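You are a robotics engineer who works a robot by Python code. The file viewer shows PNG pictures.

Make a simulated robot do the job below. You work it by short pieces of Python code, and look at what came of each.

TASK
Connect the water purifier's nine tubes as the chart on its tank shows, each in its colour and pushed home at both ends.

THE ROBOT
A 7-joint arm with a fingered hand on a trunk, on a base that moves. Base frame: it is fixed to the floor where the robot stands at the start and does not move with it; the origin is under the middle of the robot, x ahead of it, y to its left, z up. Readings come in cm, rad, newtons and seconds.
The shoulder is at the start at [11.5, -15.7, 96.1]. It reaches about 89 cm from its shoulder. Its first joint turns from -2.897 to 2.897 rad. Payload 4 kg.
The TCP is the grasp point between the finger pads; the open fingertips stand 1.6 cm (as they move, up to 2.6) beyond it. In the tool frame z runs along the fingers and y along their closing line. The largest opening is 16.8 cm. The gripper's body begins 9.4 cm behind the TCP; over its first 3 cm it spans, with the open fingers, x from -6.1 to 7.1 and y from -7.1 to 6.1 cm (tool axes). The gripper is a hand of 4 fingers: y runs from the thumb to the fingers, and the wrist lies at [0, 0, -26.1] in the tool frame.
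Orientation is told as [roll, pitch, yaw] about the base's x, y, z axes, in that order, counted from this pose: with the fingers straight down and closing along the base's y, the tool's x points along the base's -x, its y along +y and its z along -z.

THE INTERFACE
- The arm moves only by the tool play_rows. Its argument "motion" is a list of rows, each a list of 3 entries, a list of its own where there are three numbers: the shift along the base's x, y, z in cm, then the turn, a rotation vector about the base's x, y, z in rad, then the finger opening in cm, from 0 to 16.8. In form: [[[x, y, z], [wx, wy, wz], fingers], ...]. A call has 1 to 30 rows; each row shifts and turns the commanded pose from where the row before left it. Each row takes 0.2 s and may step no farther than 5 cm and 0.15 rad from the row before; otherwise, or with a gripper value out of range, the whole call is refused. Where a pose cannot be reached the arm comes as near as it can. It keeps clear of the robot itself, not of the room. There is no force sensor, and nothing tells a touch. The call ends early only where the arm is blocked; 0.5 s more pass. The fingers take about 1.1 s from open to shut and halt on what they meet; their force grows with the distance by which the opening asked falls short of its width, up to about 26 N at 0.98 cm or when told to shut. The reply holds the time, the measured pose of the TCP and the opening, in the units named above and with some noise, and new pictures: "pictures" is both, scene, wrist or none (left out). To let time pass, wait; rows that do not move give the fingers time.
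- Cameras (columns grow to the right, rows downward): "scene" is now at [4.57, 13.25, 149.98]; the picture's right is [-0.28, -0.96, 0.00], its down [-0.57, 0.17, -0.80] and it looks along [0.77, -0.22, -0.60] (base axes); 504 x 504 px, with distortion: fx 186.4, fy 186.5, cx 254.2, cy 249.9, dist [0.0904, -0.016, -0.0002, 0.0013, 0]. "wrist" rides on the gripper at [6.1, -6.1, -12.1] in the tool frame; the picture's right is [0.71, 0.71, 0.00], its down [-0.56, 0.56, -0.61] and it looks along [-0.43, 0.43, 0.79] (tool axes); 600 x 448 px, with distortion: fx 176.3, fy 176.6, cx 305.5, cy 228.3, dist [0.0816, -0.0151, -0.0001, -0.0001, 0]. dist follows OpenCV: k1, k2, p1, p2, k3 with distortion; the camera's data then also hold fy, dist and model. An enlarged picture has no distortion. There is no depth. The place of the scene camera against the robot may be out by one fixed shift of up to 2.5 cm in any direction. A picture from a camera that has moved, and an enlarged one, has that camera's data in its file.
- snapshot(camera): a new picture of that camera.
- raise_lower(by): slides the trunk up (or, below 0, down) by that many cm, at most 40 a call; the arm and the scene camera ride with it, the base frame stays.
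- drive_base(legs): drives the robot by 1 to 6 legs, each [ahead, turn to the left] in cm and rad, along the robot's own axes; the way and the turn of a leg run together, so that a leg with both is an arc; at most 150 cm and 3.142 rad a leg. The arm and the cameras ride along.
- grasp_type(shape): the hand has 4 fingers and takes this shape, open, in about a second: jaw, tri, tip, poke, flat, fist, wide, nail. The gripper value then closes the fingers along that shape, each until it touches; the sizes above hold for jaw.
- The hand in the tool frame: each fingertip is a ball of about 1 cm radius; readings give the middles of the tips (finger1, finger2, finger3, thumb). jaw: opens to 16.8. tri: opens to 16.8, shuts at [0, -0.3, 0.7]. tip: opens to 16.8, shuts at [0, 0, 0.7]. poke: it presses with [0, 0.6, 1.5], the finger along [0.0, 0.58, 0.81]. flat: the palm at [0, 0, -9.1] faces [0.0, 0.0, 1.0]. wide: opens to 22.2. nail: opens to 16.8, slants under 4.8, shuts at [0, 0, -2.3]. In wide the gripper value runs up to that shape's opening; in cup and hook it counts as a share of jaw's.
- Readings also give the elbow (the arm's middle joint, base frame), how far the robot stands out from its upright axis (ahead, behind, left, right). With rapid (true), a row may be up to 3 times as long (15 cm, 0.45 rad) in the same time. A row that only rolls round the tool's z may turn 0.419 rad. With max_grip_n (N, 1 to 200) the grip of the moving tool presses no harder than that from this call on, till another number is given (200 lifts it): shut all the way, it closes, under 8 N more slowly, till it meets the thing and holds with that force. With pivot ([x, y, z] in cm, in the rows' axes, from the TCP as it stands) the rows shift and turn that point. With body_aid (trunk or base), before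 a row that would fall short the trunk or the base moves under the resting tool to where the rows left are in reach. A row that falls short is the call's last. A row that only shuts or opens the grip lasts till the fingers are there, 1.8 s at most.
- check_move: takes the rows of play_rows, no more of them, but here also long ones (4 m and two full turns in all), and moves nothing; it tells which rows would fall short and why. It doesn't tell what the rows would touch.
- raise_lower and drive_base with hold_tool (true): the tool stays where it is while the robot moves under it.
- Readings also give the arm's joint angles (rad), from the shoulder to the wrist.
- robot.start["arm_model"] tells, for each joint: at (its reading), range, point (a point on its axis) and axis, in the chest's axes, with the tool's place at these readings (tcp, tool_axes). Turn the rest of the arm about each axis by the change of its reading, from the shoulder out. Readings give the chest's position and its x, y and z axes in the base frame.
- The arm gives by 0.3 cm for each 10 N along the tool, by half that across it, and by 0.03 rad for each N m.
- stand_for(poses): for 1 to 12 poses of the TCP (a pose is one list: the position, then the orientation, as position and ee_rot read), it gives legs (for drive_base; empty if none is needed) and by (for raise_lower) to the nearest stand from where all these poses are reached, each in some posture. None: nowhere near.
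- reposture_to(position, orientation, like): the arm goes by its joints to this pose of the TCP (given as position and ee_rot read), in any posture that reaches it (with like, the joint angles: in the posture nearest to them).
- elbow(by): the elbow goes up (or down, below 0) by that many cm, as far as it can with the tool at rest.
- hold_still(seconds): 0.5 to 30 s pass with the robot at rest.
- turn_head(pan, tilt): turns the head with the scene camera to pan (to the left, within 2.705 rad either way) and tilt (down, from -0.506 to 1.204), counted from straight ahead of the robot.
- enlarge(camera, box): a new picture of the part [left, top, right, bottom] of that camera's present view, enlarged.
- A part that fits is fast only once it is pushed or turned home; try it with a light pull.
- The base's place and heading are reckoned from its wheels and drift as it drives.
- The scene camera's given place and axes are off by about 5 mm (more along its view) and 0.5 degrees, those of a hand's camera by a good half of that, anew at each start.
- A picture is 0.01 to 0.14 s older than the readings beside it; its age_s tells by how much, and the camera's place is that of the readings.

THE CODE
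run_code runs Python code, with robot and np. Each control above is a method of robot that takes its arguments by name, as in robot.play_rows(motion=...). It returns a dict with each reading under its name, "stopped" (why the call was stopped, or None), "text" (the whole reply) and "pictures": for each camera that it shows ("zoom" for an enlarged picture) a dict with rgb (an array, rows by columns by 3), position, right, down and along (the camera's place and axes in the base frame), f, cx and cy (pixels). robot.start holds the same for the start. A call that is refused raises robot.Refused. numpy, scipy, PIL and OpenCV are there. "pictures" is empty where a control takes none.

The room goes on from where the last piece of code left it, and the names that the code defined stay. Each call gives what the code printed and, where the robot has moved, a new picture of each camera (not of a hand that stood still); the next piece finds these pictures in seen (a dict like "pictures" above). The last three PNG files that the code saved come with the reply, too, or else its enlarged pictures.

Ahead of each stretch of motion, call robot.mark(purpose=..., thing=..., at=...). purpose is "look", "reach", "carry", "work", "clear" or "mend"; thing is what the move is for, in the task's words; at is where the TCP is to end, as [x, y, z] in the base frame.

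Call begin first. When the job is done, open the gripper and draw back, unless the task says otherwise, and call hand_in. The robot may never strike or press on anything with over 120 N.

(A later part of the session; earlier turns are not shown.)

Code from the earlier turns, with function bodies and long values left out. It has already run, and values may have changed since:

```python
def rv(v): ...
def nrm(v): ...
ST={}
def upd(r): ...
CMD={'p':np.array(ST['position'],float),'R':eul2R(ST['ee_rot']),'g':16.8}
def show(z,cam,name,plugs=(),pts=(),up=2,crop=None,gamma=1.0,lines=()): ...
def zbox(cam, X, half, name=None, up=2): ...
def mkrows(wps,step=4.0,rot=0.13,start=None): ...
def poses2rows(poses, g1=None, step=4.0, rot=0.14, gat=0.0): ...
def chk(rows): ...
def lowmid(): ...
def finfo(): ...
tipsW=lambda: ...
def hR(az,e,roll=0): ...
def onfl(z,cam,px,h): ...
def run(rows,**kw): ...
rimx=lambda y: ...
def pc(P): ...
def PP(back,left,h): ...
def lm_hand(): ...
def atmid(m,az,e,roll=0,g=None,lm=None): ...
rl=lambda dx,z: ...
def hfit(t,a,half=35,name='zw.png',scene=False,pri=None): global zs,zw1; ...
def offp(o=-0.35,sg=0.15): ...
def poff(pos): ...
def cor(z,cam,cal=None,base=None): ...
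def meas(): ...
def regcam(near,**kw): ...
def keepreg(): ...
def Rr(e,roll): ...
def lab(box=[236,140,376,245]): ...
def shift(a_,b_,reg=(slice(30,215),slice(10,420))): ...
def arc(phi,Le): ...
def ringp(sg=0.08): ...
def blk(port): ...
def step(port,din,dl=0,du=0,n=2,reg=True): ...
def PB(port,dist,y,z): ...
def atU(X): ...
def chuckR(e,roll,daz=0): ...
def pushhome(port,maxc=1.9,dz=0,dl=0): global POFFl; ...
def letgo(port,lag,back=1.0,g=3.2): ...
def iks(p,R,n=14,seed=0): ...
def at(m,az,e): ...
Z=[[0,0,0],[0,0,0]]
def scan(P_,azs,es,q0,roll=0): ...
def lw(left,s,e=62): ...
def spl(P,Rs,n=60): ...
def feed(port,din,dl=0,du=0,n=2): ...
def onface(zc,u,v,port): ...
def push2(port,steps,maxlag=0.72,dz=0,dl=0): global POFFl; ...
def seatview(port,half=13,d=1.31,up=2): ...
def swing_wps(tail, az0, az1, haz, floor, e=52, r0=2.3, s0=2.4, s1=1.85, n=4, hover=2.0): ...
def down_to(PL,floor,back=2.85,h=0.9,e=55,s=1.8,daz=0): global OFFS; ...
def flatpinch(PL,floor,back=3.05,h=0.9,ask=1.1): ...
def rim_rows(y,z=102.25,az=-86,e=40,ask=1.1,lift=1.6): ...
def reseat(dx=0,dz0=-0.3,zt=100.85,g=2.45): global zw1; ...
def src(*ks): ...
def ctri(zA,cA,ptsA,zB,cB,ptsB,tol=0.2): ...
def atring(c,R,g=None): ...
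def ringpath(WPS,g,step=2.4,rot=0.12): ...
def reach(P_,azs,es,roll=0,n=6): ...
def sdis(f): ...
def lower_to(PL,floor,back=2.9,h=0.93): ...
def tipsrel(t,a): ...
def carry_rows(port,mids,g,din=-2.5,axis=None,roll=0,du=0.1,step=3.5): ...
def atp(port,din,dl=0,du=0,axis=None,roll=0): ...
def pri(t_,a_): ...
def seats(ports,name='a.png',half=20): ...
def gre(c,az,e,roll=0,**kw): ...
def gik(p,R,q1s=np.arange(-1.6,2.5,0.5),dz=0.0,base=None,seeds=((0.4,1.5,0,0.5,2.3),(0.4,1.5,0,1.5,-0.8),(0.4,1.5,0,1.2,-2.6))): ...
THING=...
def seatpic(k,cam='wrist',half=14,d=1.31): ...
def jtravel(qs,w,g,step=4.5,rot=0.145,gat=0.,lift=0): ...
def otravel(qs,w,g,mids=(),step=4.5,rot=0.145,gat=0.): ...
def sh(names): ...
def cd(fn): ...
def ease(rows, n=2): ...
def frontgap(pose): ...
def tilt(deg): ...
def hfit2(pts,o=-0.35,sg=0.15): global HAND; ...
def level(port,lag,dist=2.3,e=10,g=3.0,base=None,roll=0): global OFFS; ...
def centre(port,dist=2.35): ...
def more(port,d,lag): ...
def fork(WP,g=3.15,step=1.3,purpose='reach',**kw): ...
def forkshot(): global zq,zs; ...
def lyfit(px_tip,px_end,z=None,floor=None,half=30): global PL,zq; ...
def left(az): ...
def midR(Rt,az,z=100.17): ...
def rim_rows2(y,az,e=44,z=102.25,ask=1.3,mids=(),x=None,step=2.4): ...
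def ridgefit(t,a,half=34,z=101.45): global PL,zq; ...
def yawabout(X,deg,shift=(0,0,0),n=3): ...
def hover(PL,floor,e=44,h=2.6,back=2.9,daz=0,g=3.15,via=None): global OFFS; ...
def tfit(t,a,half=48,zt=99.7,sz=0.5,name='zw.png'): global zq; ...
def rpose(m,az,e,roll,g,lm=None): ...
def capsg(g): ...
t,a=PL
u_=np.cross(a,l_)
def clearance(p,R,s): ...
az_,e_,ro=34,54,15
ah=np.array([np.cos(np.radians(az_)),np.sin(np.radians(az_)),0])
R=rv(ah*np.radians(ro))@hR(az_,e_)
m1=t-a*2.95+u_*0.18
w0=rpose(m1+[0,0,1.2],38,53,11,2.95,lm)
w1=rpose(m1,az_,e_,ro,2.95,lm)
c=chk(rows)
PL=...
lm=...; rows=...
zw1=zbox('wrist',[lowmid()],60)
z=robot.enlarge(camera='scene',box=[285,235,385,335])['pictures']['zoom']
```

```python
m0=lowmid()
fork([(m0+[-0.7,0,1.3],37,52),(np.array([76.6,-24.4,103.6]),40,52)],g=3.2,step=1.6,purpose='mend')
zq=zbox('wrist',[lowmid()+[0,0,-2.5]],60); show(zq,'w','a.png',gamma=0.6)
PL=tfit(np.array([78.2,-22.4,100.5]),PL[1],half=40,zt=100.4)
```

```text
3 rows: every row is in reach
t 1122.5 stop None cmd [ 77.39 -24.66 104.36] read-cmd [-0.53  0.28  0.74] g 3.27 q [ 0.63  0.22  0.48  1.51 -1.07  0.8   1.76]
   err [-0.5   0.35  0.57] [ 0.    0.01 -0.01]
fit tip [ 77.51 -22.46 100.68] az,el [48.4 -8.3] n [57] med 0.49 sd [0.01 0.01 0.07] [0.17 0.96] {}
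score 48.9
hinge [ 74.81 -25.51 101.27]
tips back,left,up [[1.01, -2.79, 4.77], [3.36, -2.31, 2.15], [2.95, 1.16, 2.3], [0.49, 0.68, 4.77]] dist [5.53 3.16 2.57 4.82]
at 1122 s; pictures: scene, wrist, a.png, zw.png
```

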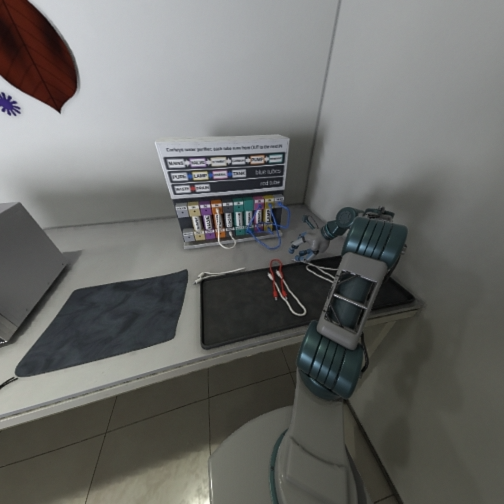

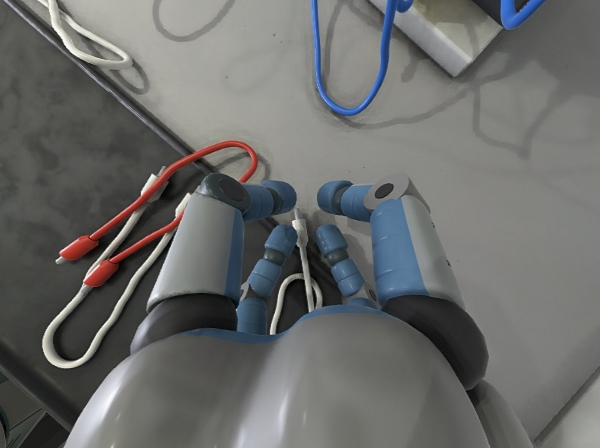

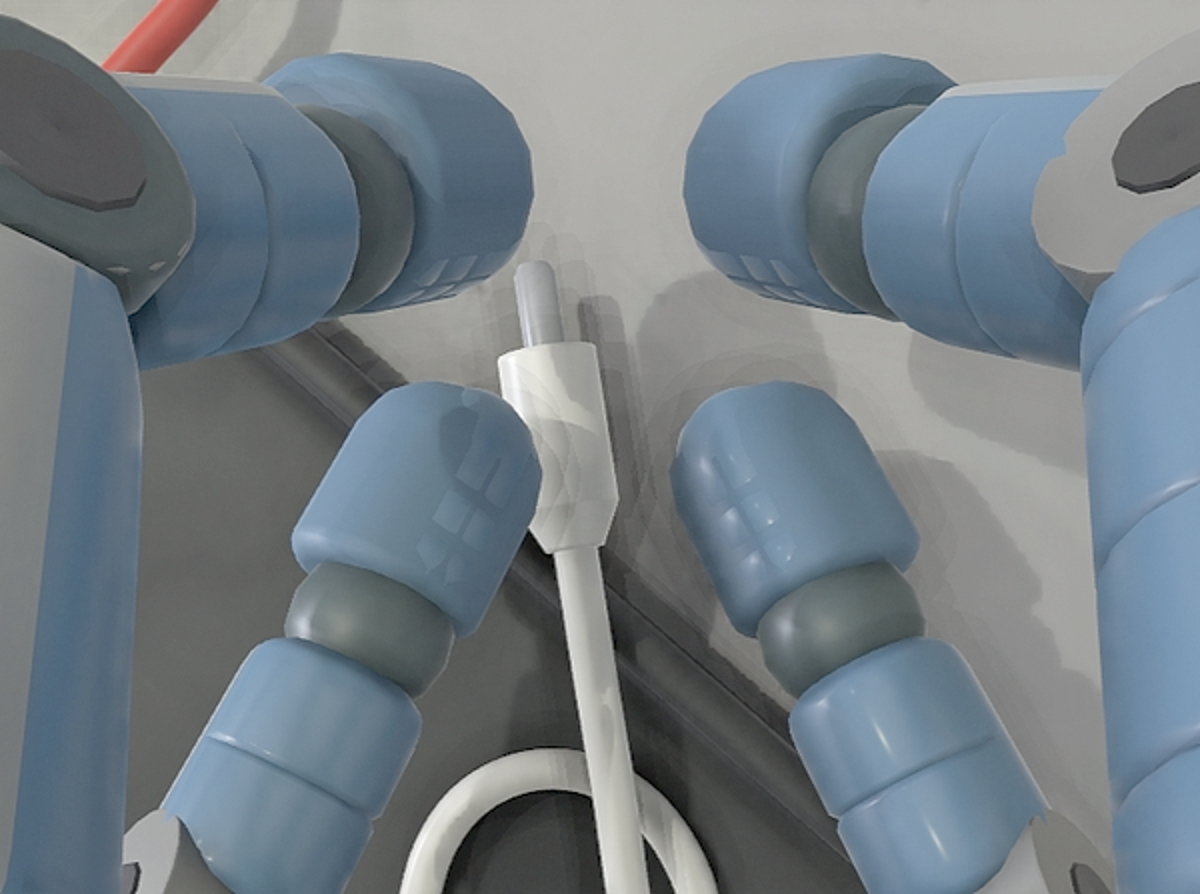

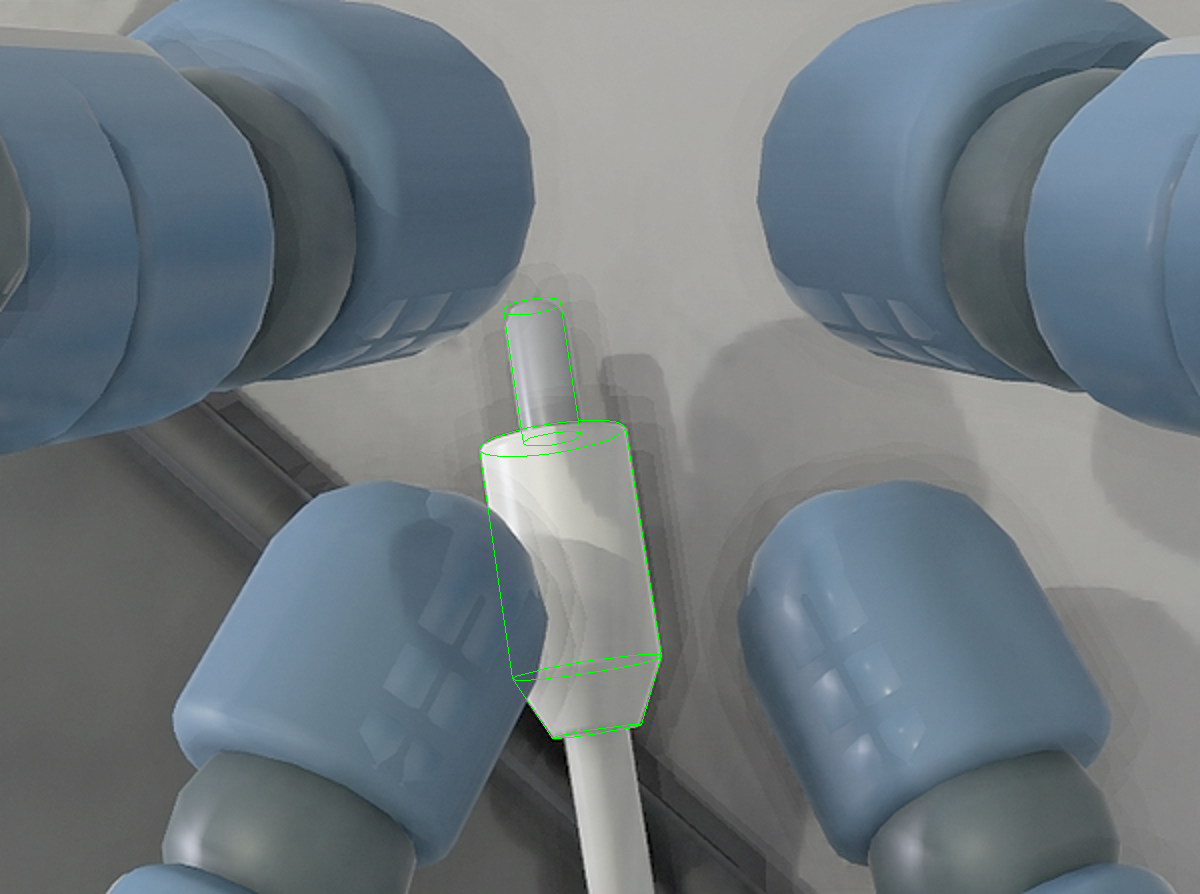

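```python
t,a=PL
l_=nrm(np.cross([0,0,1],a))
OFFS=meas()[0]-CMD['p']
lm=np.array([-1.21,1.21,0.68])
def viaL(pl,az,e,roll=0):  # pose from left pad centre
    ah=np.array([np.cos(np.radians(az)),np.sin(np.radians(az)),0]); R=rv(ah*np.radians(roll))@hR(az,e)
    return np.array(pl)-R@np.array([-2.42,0,0.68])-OFFS,R,2.95
L0=t-a*3.3+l_*1.8; L0[2]=101.75
dirr=np.array([np.cos(np.radians(-45)),np.sin(np.radians(-45)),0])
WP=[]
for s_,z_,az_ in ((0,102.7,42),(0,101.78,43),(0.8,101.7,42),(1.6,101.35,40),(2.4,100.9,38),(3.2,100.5,37),(4.0,100.25,36)):
    P_=L0+dirr*s_; P_[2]=z_
    w=viaL(P_,az_,57); WP.append(w)
    print(P_, round(clearance(w[0]+OFFS,w[1],1.71),2))
rows=mkrows([w+(1.3,) for w in WP],rot=0.12)
c=chk(rows)
if 'every row' in c['text']:
    robot.mark(purpose='reach',thing=THING,at=WP[-1][0].tolist())
    run(rows,max_grip_n=8)
    m=lowmid(); print(tipsW())
    a0=np.array([np.cos(0.66)*0.96,np.sin(0.66)*0.96,-0.28])
    zq=zbox('wrist',[m],48); show(zq,'w','a.png',gamma=0.6)
    PL=tfit(m+a0*3.3+[0,0,0.4],a0,half=44,zt=99.8)
```

```text
[ 73.99 -23.71 102.7 ] 1.02
[ 73.99 -23.71 101.78] 0.11
[ 74.56 -24.28 101.7 ] 0.03
[ 75.12 -24.84 101.35] -0.05
[ 75.69 -25.41 100.9 ] -0.14
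[ 76.26 -25.98 100.5 ] -0.2
[ 76.82 -26.54 100.25] 0.02
7 rows: every row is in reach
t 1124.3 stop None cmd [ 79.19 -27.66 101.18] read-cmd [-0.55  0.36  0.75] g 2.99 q [ 0.61  0.21  0.58  1.39 -0.94  0.84  1.75]
   err [-0.4   0.48  0.77] [ 0.    0.01 -0.01]
[[ 81.18 -27.54 102.28]
 [ 78.82 -29.12 100.5 ]
 [ 77.11 -26.43 100.64]
 [ 79.36 -24.75 102.33]]
fit tip [ 80.44 -26.61 100.41] az,el [32.3 -0.8] n [50] med 1.09 sd [0.01 0.01 0.1 ] [0.27 0.59] {}
score 28.4
hinge [ 76.97 -28.81 100.47]
tips back,left,up [[-0.11, -1.18, 1.87], [2.72, -1.25, 0.05], [2.73, 1.93, 0.19], [-0.06, 2.15, 1.92]] dist [2.21 1.25 1.94 2.89]
at 1124 s; pictures: scene, wrist, a.png, zw.png
```

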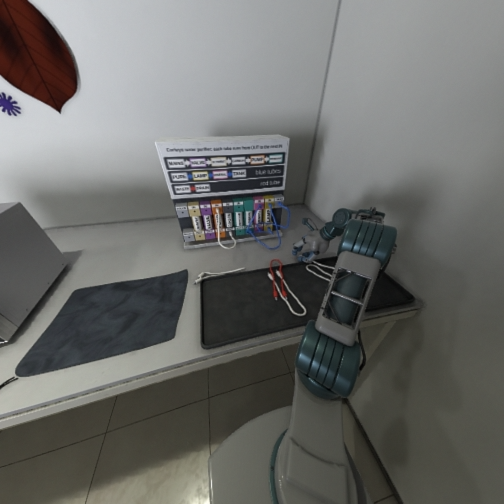

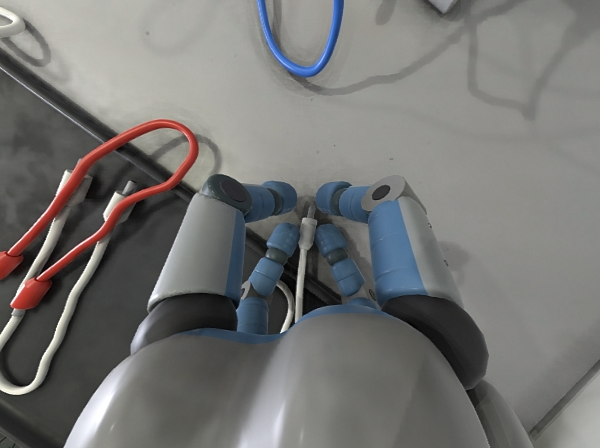

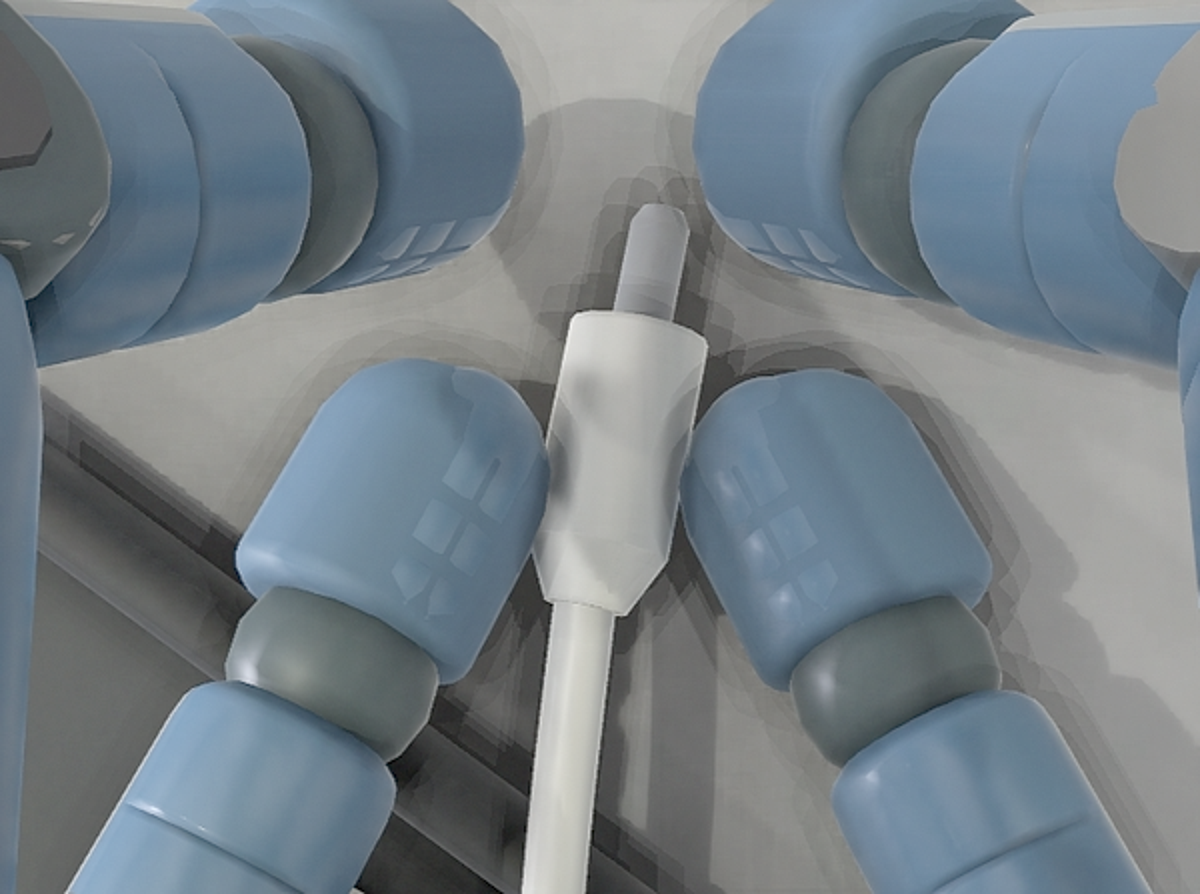

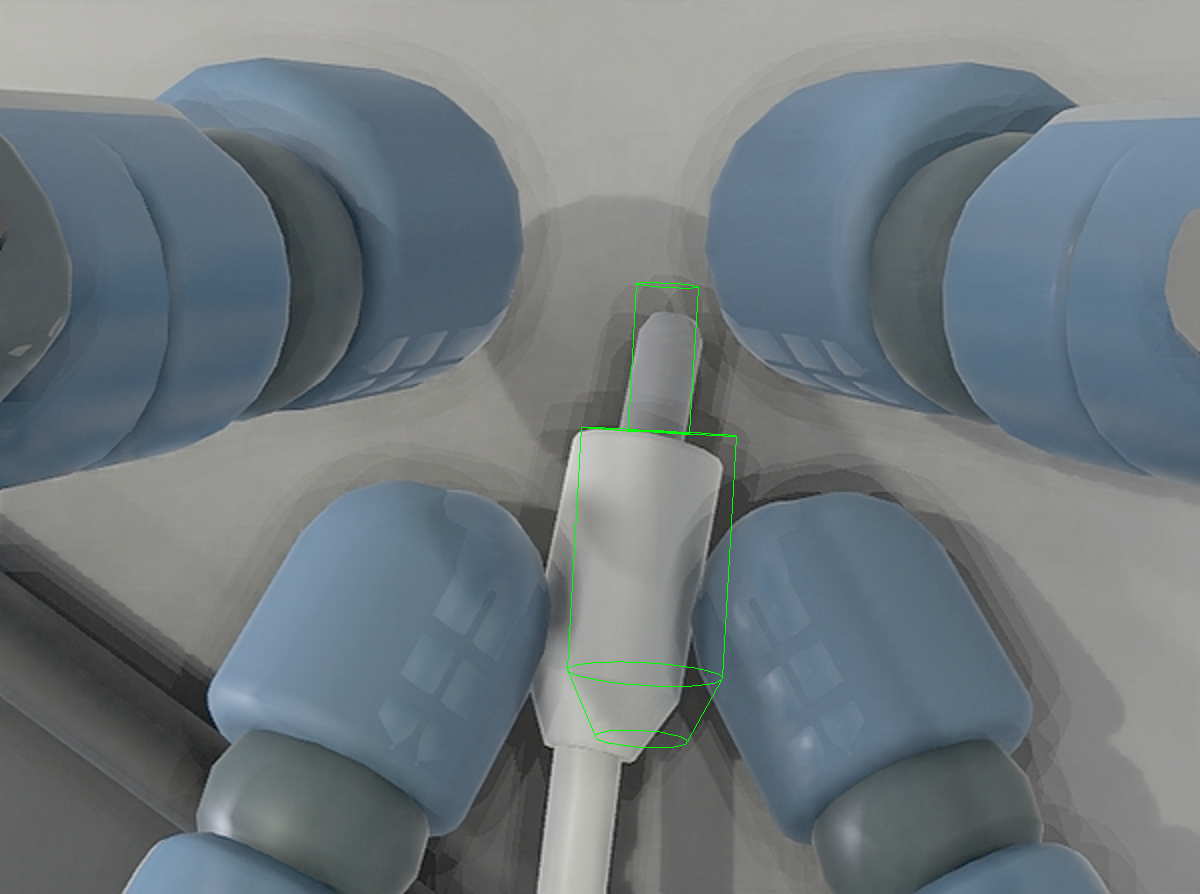

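```python
X0=np.array(onfl(zq,'w',[(670,315)],99.6)[0]); X1=np.array(onfl(zq,'w',[(590,750)],100.9)[0])
print(X0,X1,np.linalg.norm(X0-X1))
PL=tfit(X0,nrm(X0-X1),half=44,zt=99.6)
finfo()
```

```text
[ 80.28 -26.78  99.6 ] [ 76.69 -28.44 100.9 ] 4.163445148445149
fit tip [ 80.26 -26.84  99.7 ] az,el [ 24.1 -17.4] n [54] med 0.3 sd [0.01 0.01 0.04] [0.18 0.56] {}
score 46.5
hinge [ 76.68 -28.44 100.92]
tips back,left,up [[0.24, -1.02, 2.63], [2.38, -1.5, 0.1], [2.87, 1.65, 0.09], [0.75, 2.27, 2.53]] dist [2.82 1.5  1.66 3.4 ]
g 2.99 tips(u,w,z): cam side [ 1.65 -1.68  0.65] [1.77 1.65 0.7 ] far side [-1.7  -1.62  0.61] [-1.51  1.56  0.6 ] z world [102.28 100.5  100.64 102.33]
at 1124 s; pictures: zw.png
```

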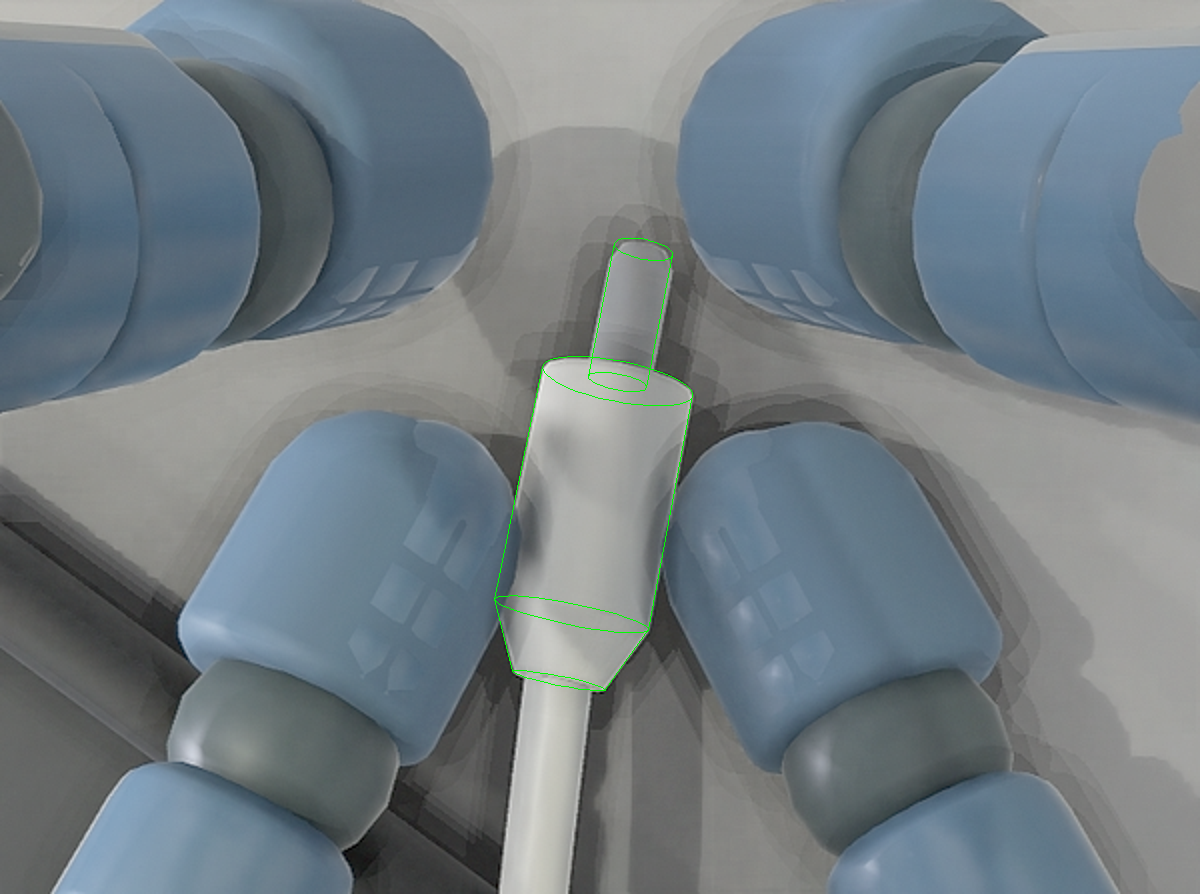

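```python
t,a=PL
l_=nrm(np.cross([0,0,1],a)); u_=np.cross(a,l_)
OFFS=meas()[0]-CMD['p']; OFFS[2]=0.62
m1=t-a*3.6-u_*0.55; print(m1)
lm=np.array([-1.25,1.25,0.68])
w1=rpose(m1,25,56,0,3.2,lm)
print(clearance(w1[0]+OFFS,w1[1],1.76))
rows=mkrows([w1+(0.5,)],rot=0.08)
rows[0][2]=3.35; rows[1][2]=3.35
robot.mark(purpose='reach',thing=THING,at=w1[0].tolist())
run(rows[:-1]+[[rows[-1][0],rows[-1][1],3.0]],max_grip_n=8)
PL=tfit(t,a,half=44,zt=99.7); finfo()
```

```text
[ 76.97 -28.31 100.25]
-0.4190752103389618
t 1125.4 stop None cmd [ 78.36 -28.33 101.18] read-cmd [-0.6   0.29  0.74] g 3.03 q [ 0.56  0.28  0.43  1.62 -0.78  0.71  1.74]
   err [-0.51  0.34  0.82] [ 0.01  0.01 -0.01]
fit tip [ 79.71 -27.33 100.37] az,el [ 26.4 -14.5] n [35] med 0.55 sd [0.01 0.01 0.07] [0.2  1.35] {}
score 22.9
hinge [ 76.15 -29.1  101.39]
tips back,left,up [[1.02, -1.43, 1.89], [2.93, -1.61, -0.51], [2.61, 1.22, -0.01], [0.69, 1.39, 2.03]] dist [2.37 1.69 1.22 2.46]
g 3.03 tips(u,w,z): cam side [ 1.35 -1.35  0.44] [1.58 1.48 0.54] far side [-1.7  -1.62  0.61] [-1.21  1.22  0.47] z world [102.45 100.61 101.01 102.5 ]
at 1126 s; pictures: scene, wrist, zw.png
```

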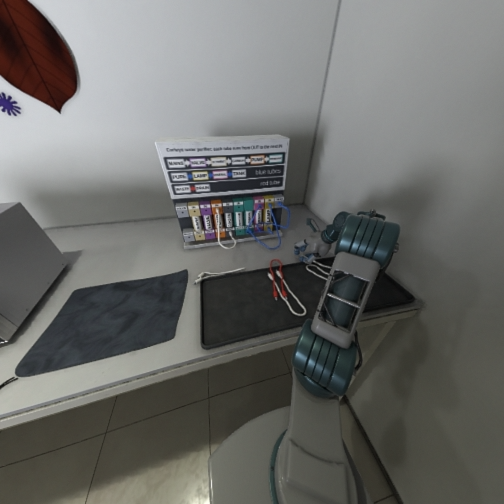

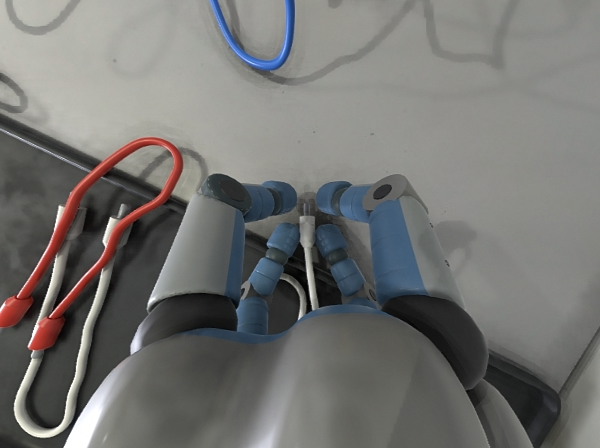

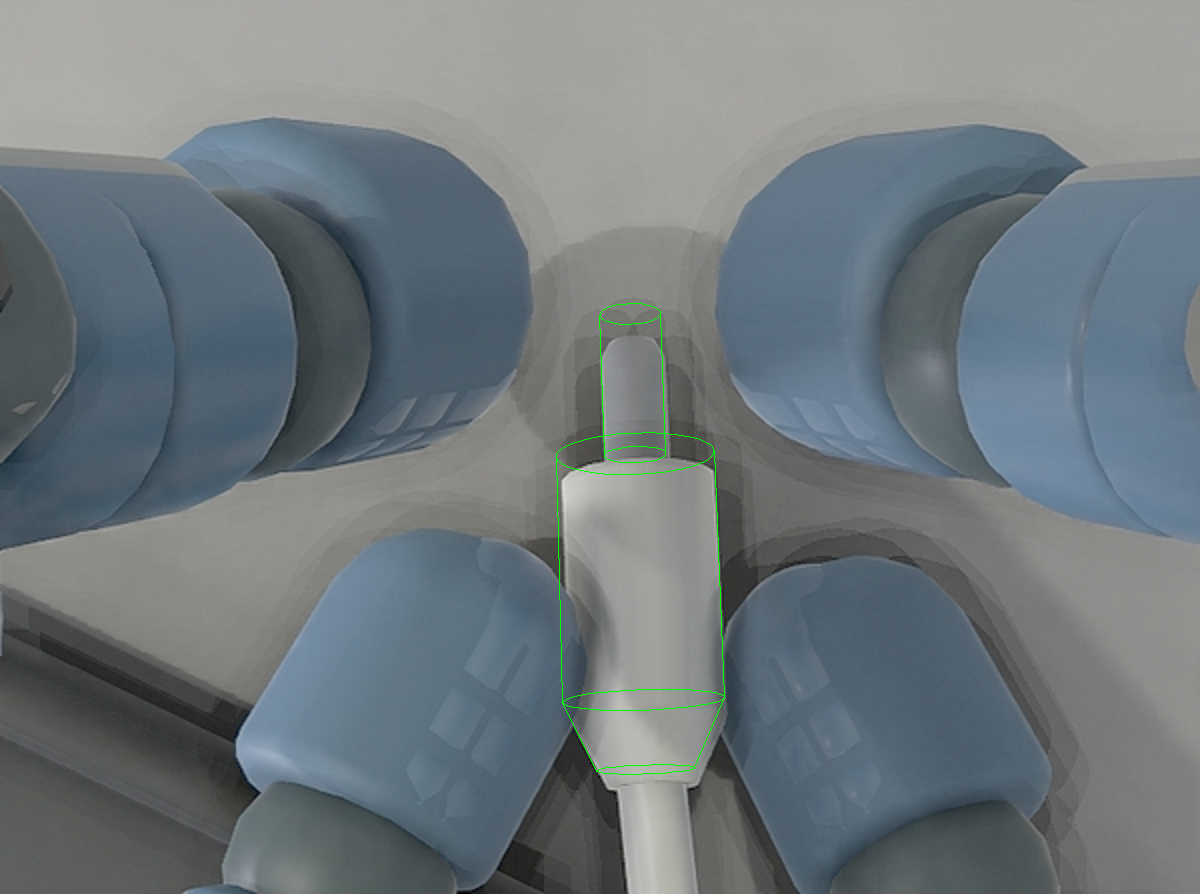

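```python
upd(robot.hold_still(seconds=0.5))
finfo(); print(meas()[0]-CMD['p'])
m=lowmid()
zq=zbox('wrist',[m],44); show(zq,'w','a.png',gamma=0.6)
```

```text
g 3.07 tips(u,w,z): cam side [ 1.68 -1.68  0.58] [1.71 1.75 0.6 ] far side [-1.7  -1.62  0.61] [-1.58  1.62  0.55] z world [102.57 100.66 100.78 102.57]
[-0.24  0.19  0.94]
at 1127 s; pictures: scene, wrist, a.png
```

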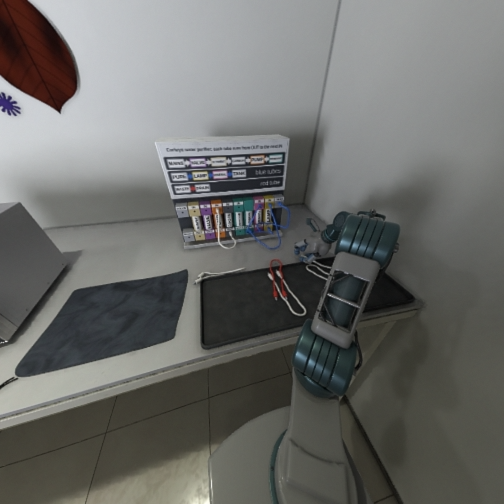

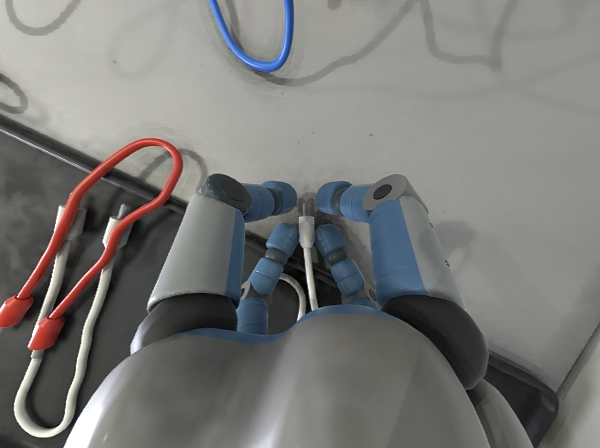

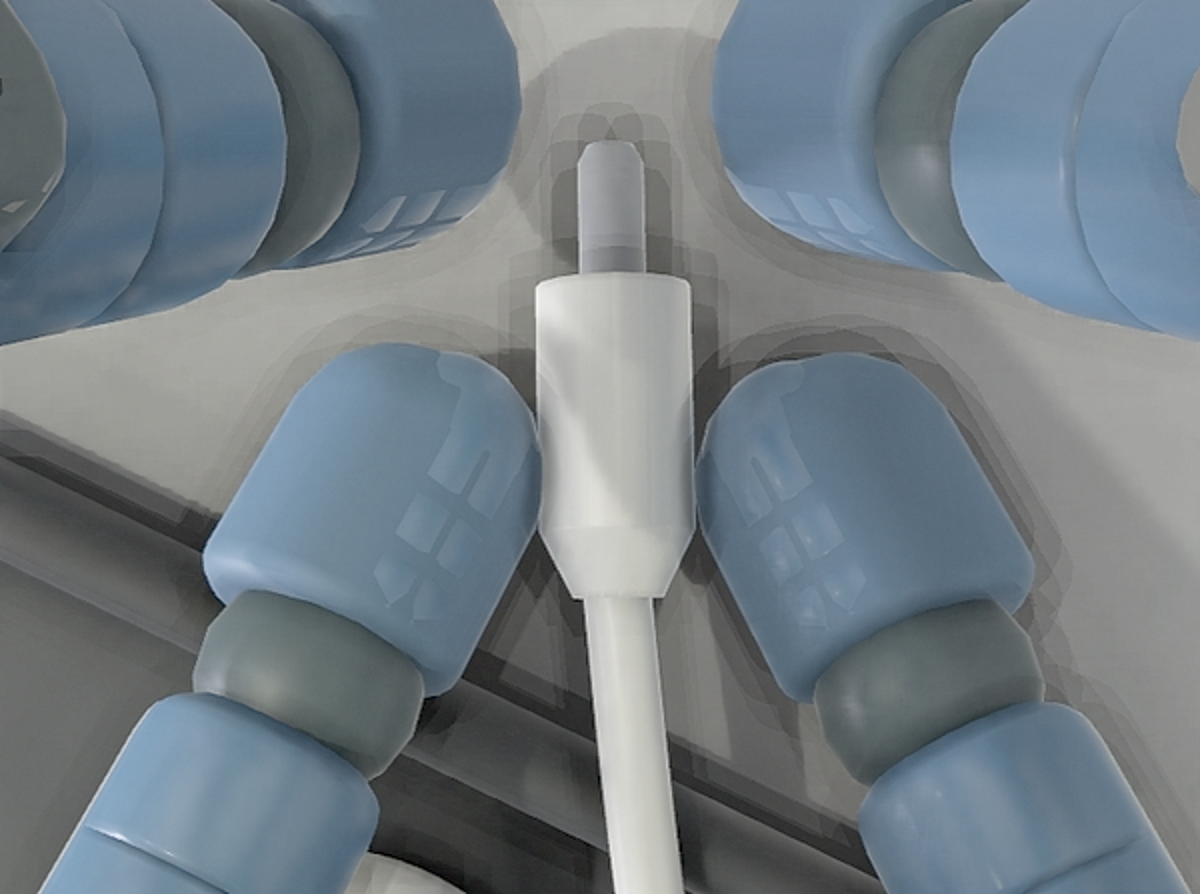

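```python
X0=np.array(onfl(zq,'w',[(610,143)],99.7)[0]); X1=np.array(onfl(zq,'w',[(618,597)],101.0)[0])
PL=tfit(X0,nrm(X0-X1),half=44,zt=99.7)
print(tipsW())
```

```text
fit tip [ 79.68 -27.42 100.24] az,el [ 25.6 -11.6] n [60] med 0.48 sd [0.01 0.01 0.04] [0.16 0.56] {}
score 49.8
hinge [ 76.05 -29.16 101.07]
tips back,left,up [[0.5, -1.69, 2.27], [2.85, -1.57, -0.16], [2.74, 1.67, -0.02], [0.4, 1.75, 2.29]] dist [2.83 1.58 1.67 2.88]
[[ 80.38 -28.96 102.57]
 [ 77.81 -30.06 100.66]
 [ 76.54 -27.08 100.78]
 [ 78.99 -25.82 102.57]]
at 1127 s; pictures: zw.png
```

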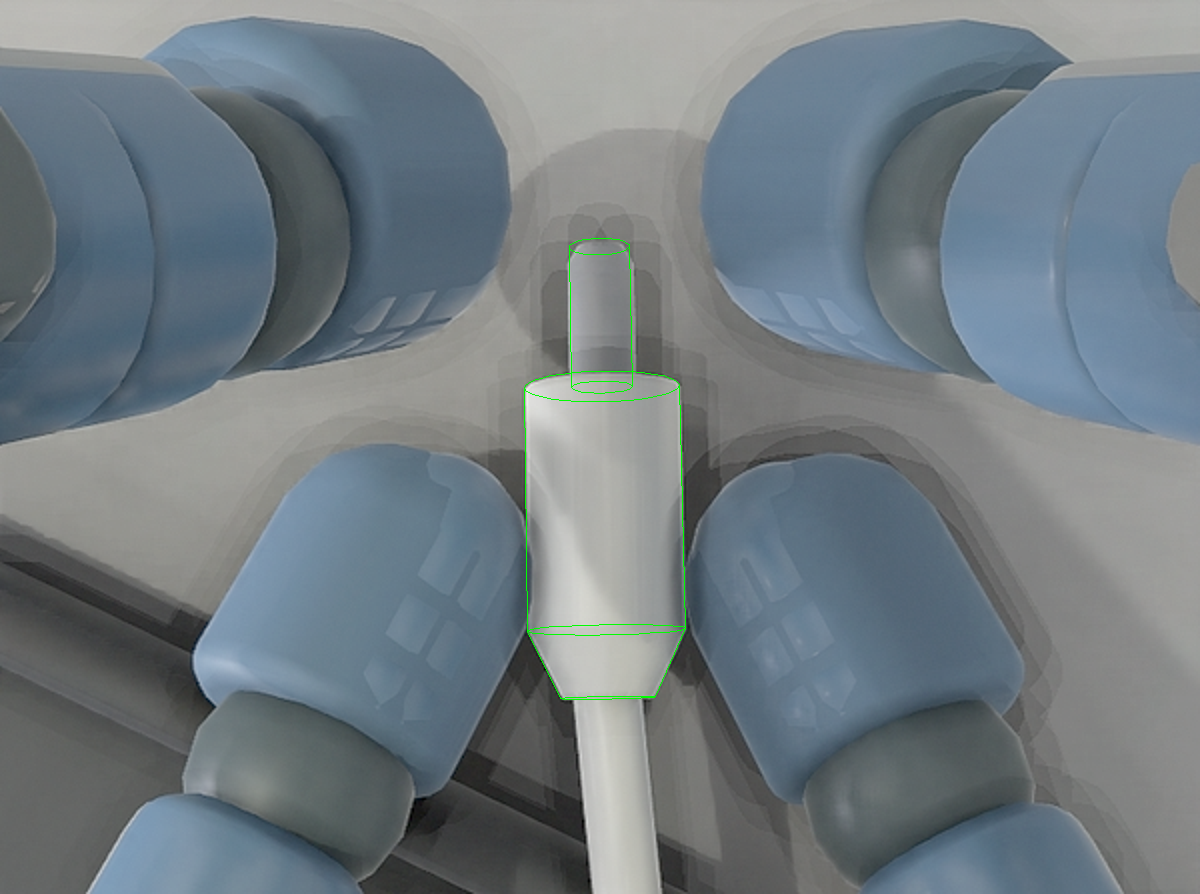

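```python
f_=np.array([np.cos(np.radians(22)),np.sin(np.radians(22)),0])
rows=[[(f_*0.15).tolist(),[0,0,0],2.0],[(f_*0.2+[0,0,0.1]).tolist(),[0,0,0],1.2],[(f_*0.2+[0,0,0.1]).tolist(),[0,0,0],1.2]]
rows+=[[(f_*d+[0,0,dz]).tolist(),[0,0,0],1.2] for d,dz in ((0.6,0.2),(1.2,0.2),(1.5,0),(1.2,0),(0.5,0),(-0.4,-0.1),(-0.9,-0.2),(-0.5,-0.1))]
robot.mark(purpose='carry',thing=THING,at=(CMD['p']+np.sum([r[0] for r in rows],0)).tolist())
run(rows,max_grip_n=8)
finfo(); print(lowmid())
zw1=zbox('wrist',[lowmid()],60); show(zw1,'w','zw.png',gamma=0.6)
```

```text
t 1129.7 stop None cmd [ 81.83 -26.93 101.38] read-cmd [-0.6   0.36  0.46] g 2.07 q [ 0.53  0.24  0.5   1.51 -0.76  0.72  1.8 ]
   err [-0.53  0.42  0.43] [ 0.    0.   -0.01]
g 2.07 tips(u,w,z): cam side [ 0.82 -0.72  0.13] [0.95 0.89 0.3 ] far side [-1.41 -1.46  0.69] [-1.24  1.21  0.49] z world [102.14 100.43 100.7  102.08]
[ 80.64 -26.93 100.58]
at 1130 s; pictures: scene, wrist, zw.png
```

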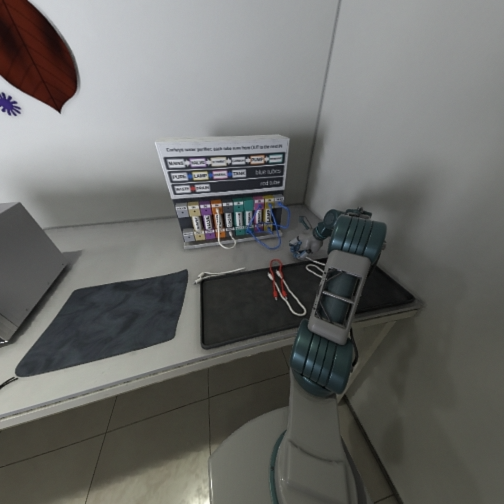

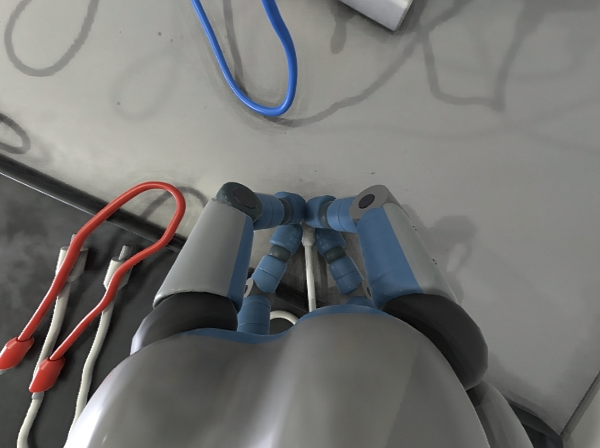

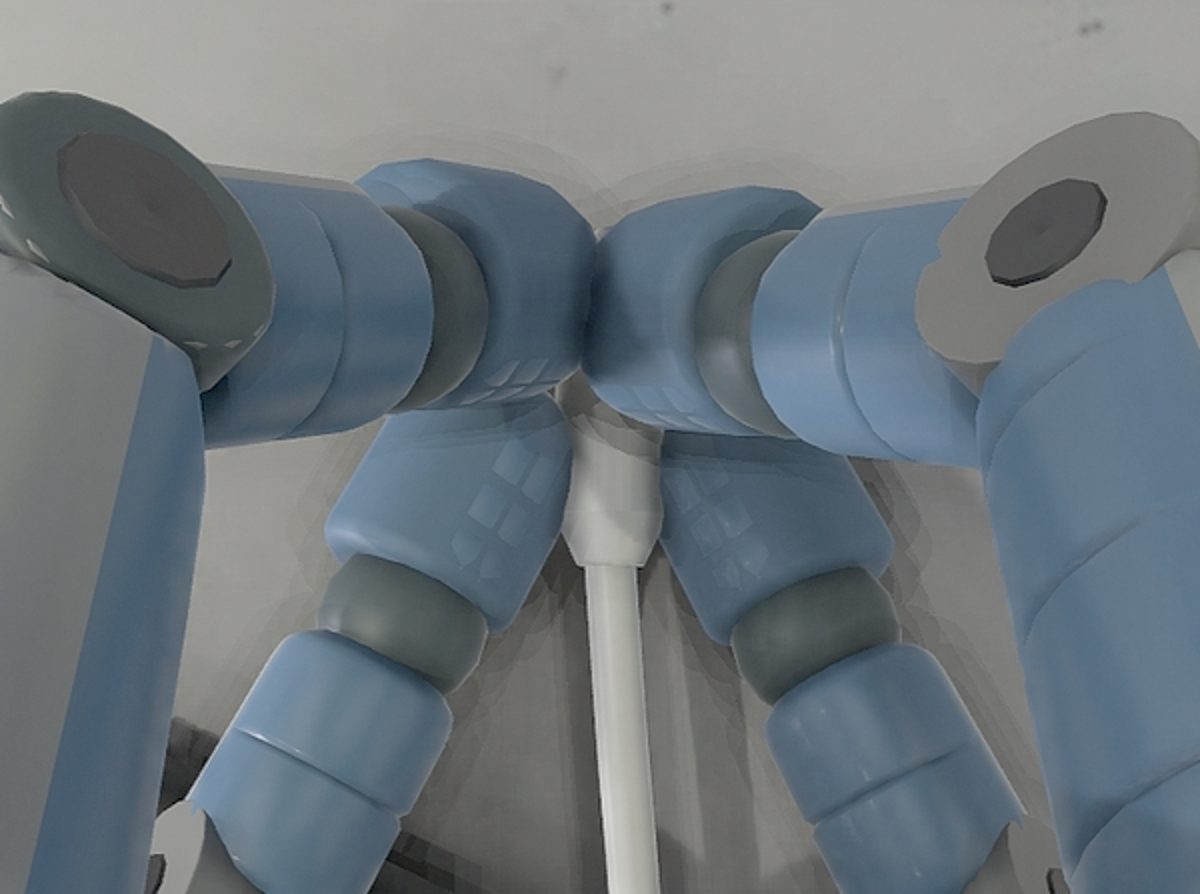

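```python
robot.mark(purpose='reach',thing=THING,at=(CMD['p']+[-0.3,-0.1,0.1]).tolist())
run([[[0,0,0.15],[0,0,0],3.2]],max_grip_n=2,quiet=True)
finfo(); m=lowmid(); print(m)
zq=zbox('wrist',[m],48); show(zq,'w','a.png',gamma=0.6)
```

```text
g 2.94 tips(u,w,z): cam side [ 1.59 -1.61  0.56] [1.65 1.72 0.58] far side [-1.74 -1.73  0.66] [-1.64  1.58  0.54] z world [102.36 100.42 100.59 102.39]
[ 80.23 -27.02 100.51]
at 1131 s; pictures: scene, wrist, a.png
```

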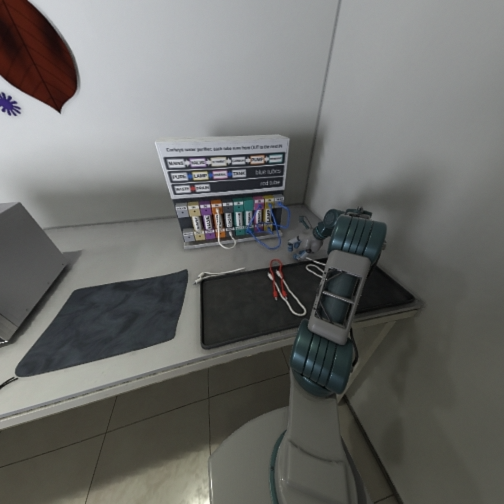

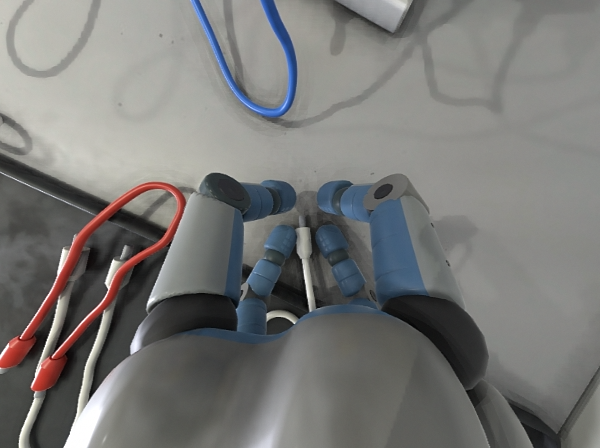

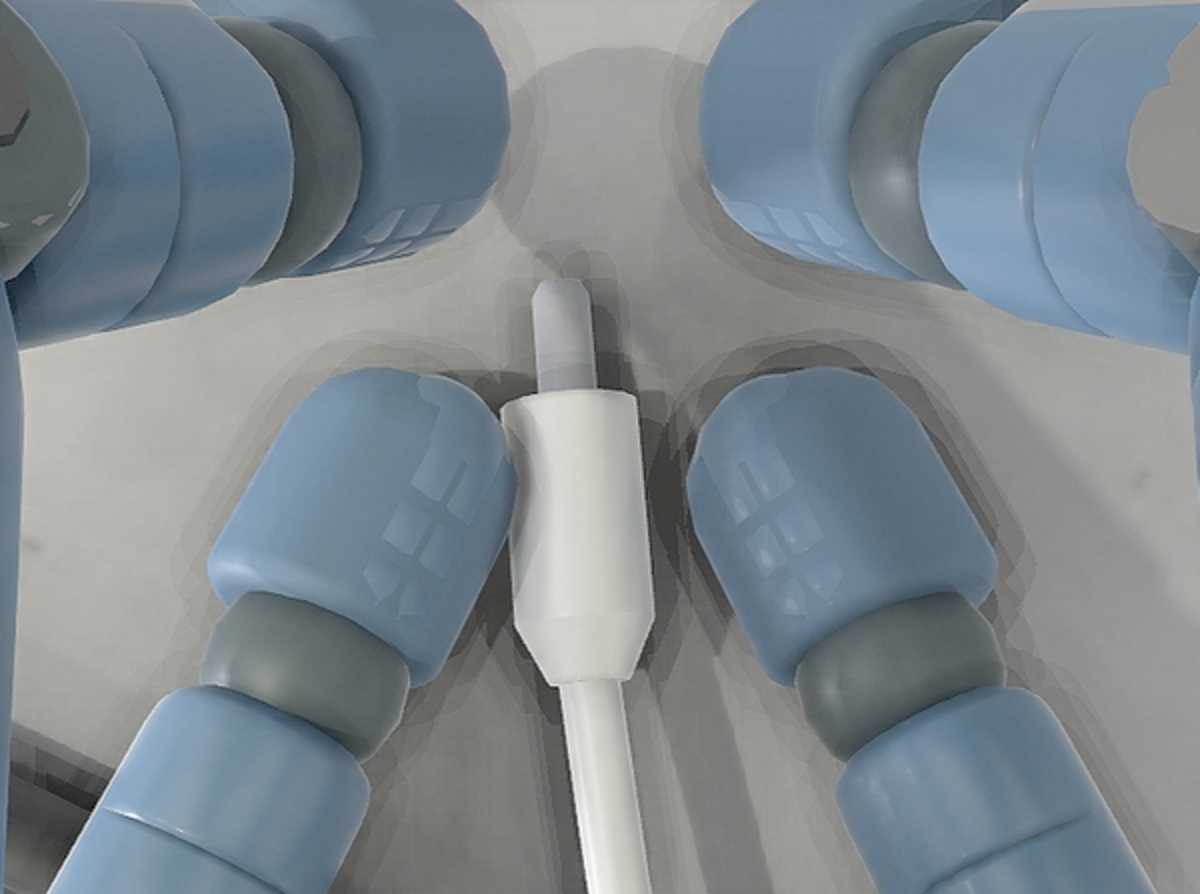

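```python
X0=np.array(onfl(zq,'w',[(560,281)],99.6)[0]); X1=np.array(onfl(zq,'w',[(591,682)],100.7)[0])
PL=tfit(X0,nrm(X0-X1),half=44,zt=99.6)
print(tipsW())
```

```text
fit tip [ 81.5  -25.87  99.36] az,el [ 29.6 -17.7] n [61] med 0.42 sd [0.01 0.01 0.04] [0.17 0.61] {}
score 51.8
hinge [ 78.1  -27.8  100.61]
tips back,left,up [[0.07, -2.14, 3.12], [2.06, -2.01, 0.45], [1.83, 1.28, 0.71], [-0.25, 1.17, 3.26]] dist [3.78 2.06 1.46 3.46]
[[ 83.32 -27.29 102.36]
 [ 80.91 -28.52 100.42]
 [ 79.54 -25.51 100.59]
 [ 81.99 -24.25 102.39]]
at 1132 s; pictures: zw.png
```

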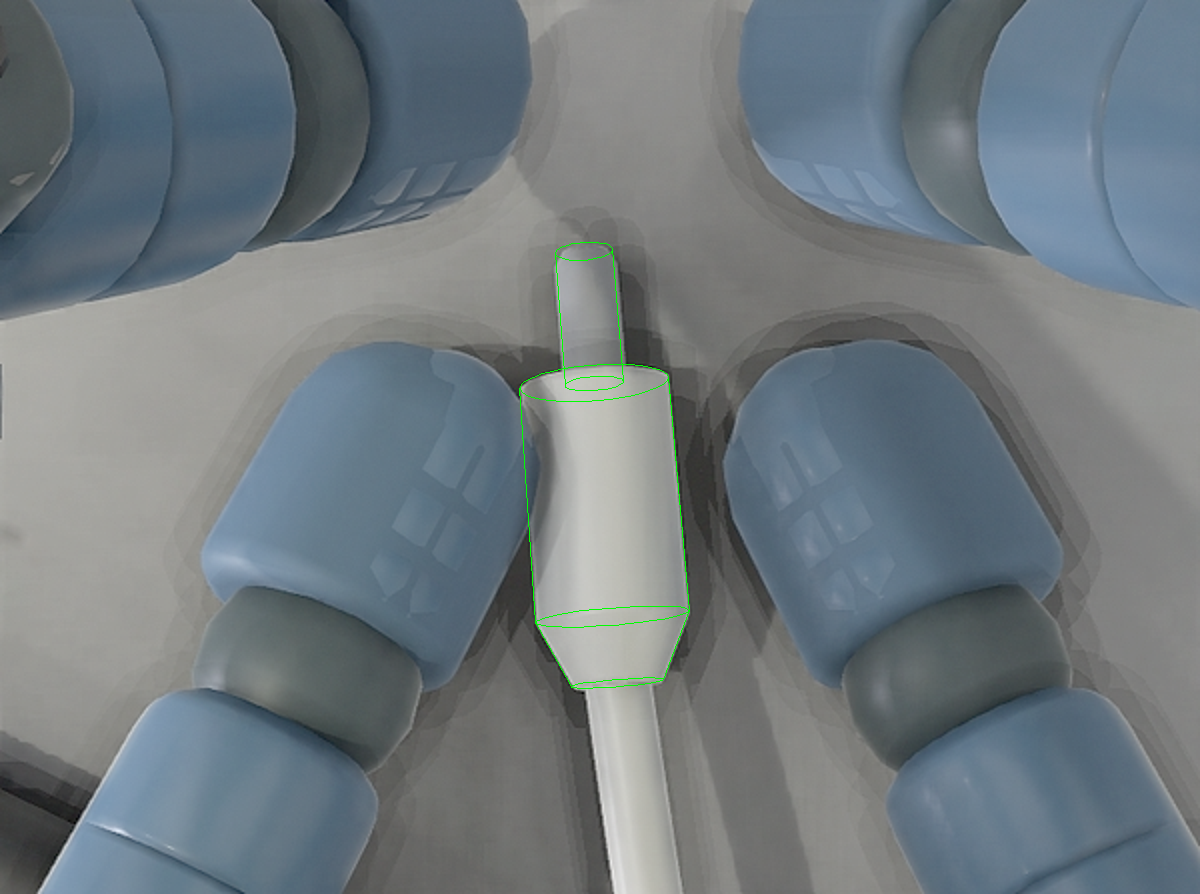

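```python
t,a=PL
l_=nrm(np.cross([0,0,1],a)); u_=np.cross(a,l_)
OFFS=meas()[0]-CMD['p']; print(OFFS); OFFS[2]=0.5
m1=t-a*3.55; m1[2]=100.17; print(m1)
lm=np.array([-1.27,1.27,0.68])
m0=lowmid()
w0=rpose(m0+l_*0.45+[-0.1,-0.05,0.0],26,56.5,0,3.3,lm)
w1=rpose(m1+l_*0.05,29,59,0,3.3,lm)
rows=mkrows([w0+(0.6,),w1+(0.55,)],rot=0.08)
for r_ in rows: r_[2]=3.3
robot.mark(purpose='reach',thing=THING,at=w1[0].tolist())
run(rows,max_grip_n=8)
PL=tfit(t,a,half=44,zt=99.45); finfo()
```

```text
[-0.66  0.41  0.42]
[ 78.56 -27.54 100.17]
t 1132.8 stop None cmd [ 80.24 -27.33 101.18] read-cmd [-0.55  0.34  0.54] g 3.34 q [ 0.55  0.23  0.51  1.49 -0.78  0.8   1.76]
   err [-0.6   0.34  0.49] [-0.    0.   -0.01]
fit tip [ 80.98 -25.96  99.46] az,el [ 31. -18.] n [69] med 0.33 sd [0.01 0.01 0.04] [0.15 0.56] {}
score 59.8
hinge [ 77.63 -27.97 100.73]
tips back,left,up [[0.65, -2.15, 2.44], [3.01, -1.92, -0.26], [2.96, 1.63, -0.13], [0.6, 1.54, 2.56]] dist [3.25 1.94 1.64 2.99]
g 3.34 tips(u,w,z): cam side [ 1.8  -1.87  0.71] [1.77 1.82 0.57] far side [-1.8  -1.78  0.7 ] [-1.81  1.77  0.57] z world [101.98 100.15 100.25 102.09]
at 1133 s; pictures: scene, wrist, zw.png
```

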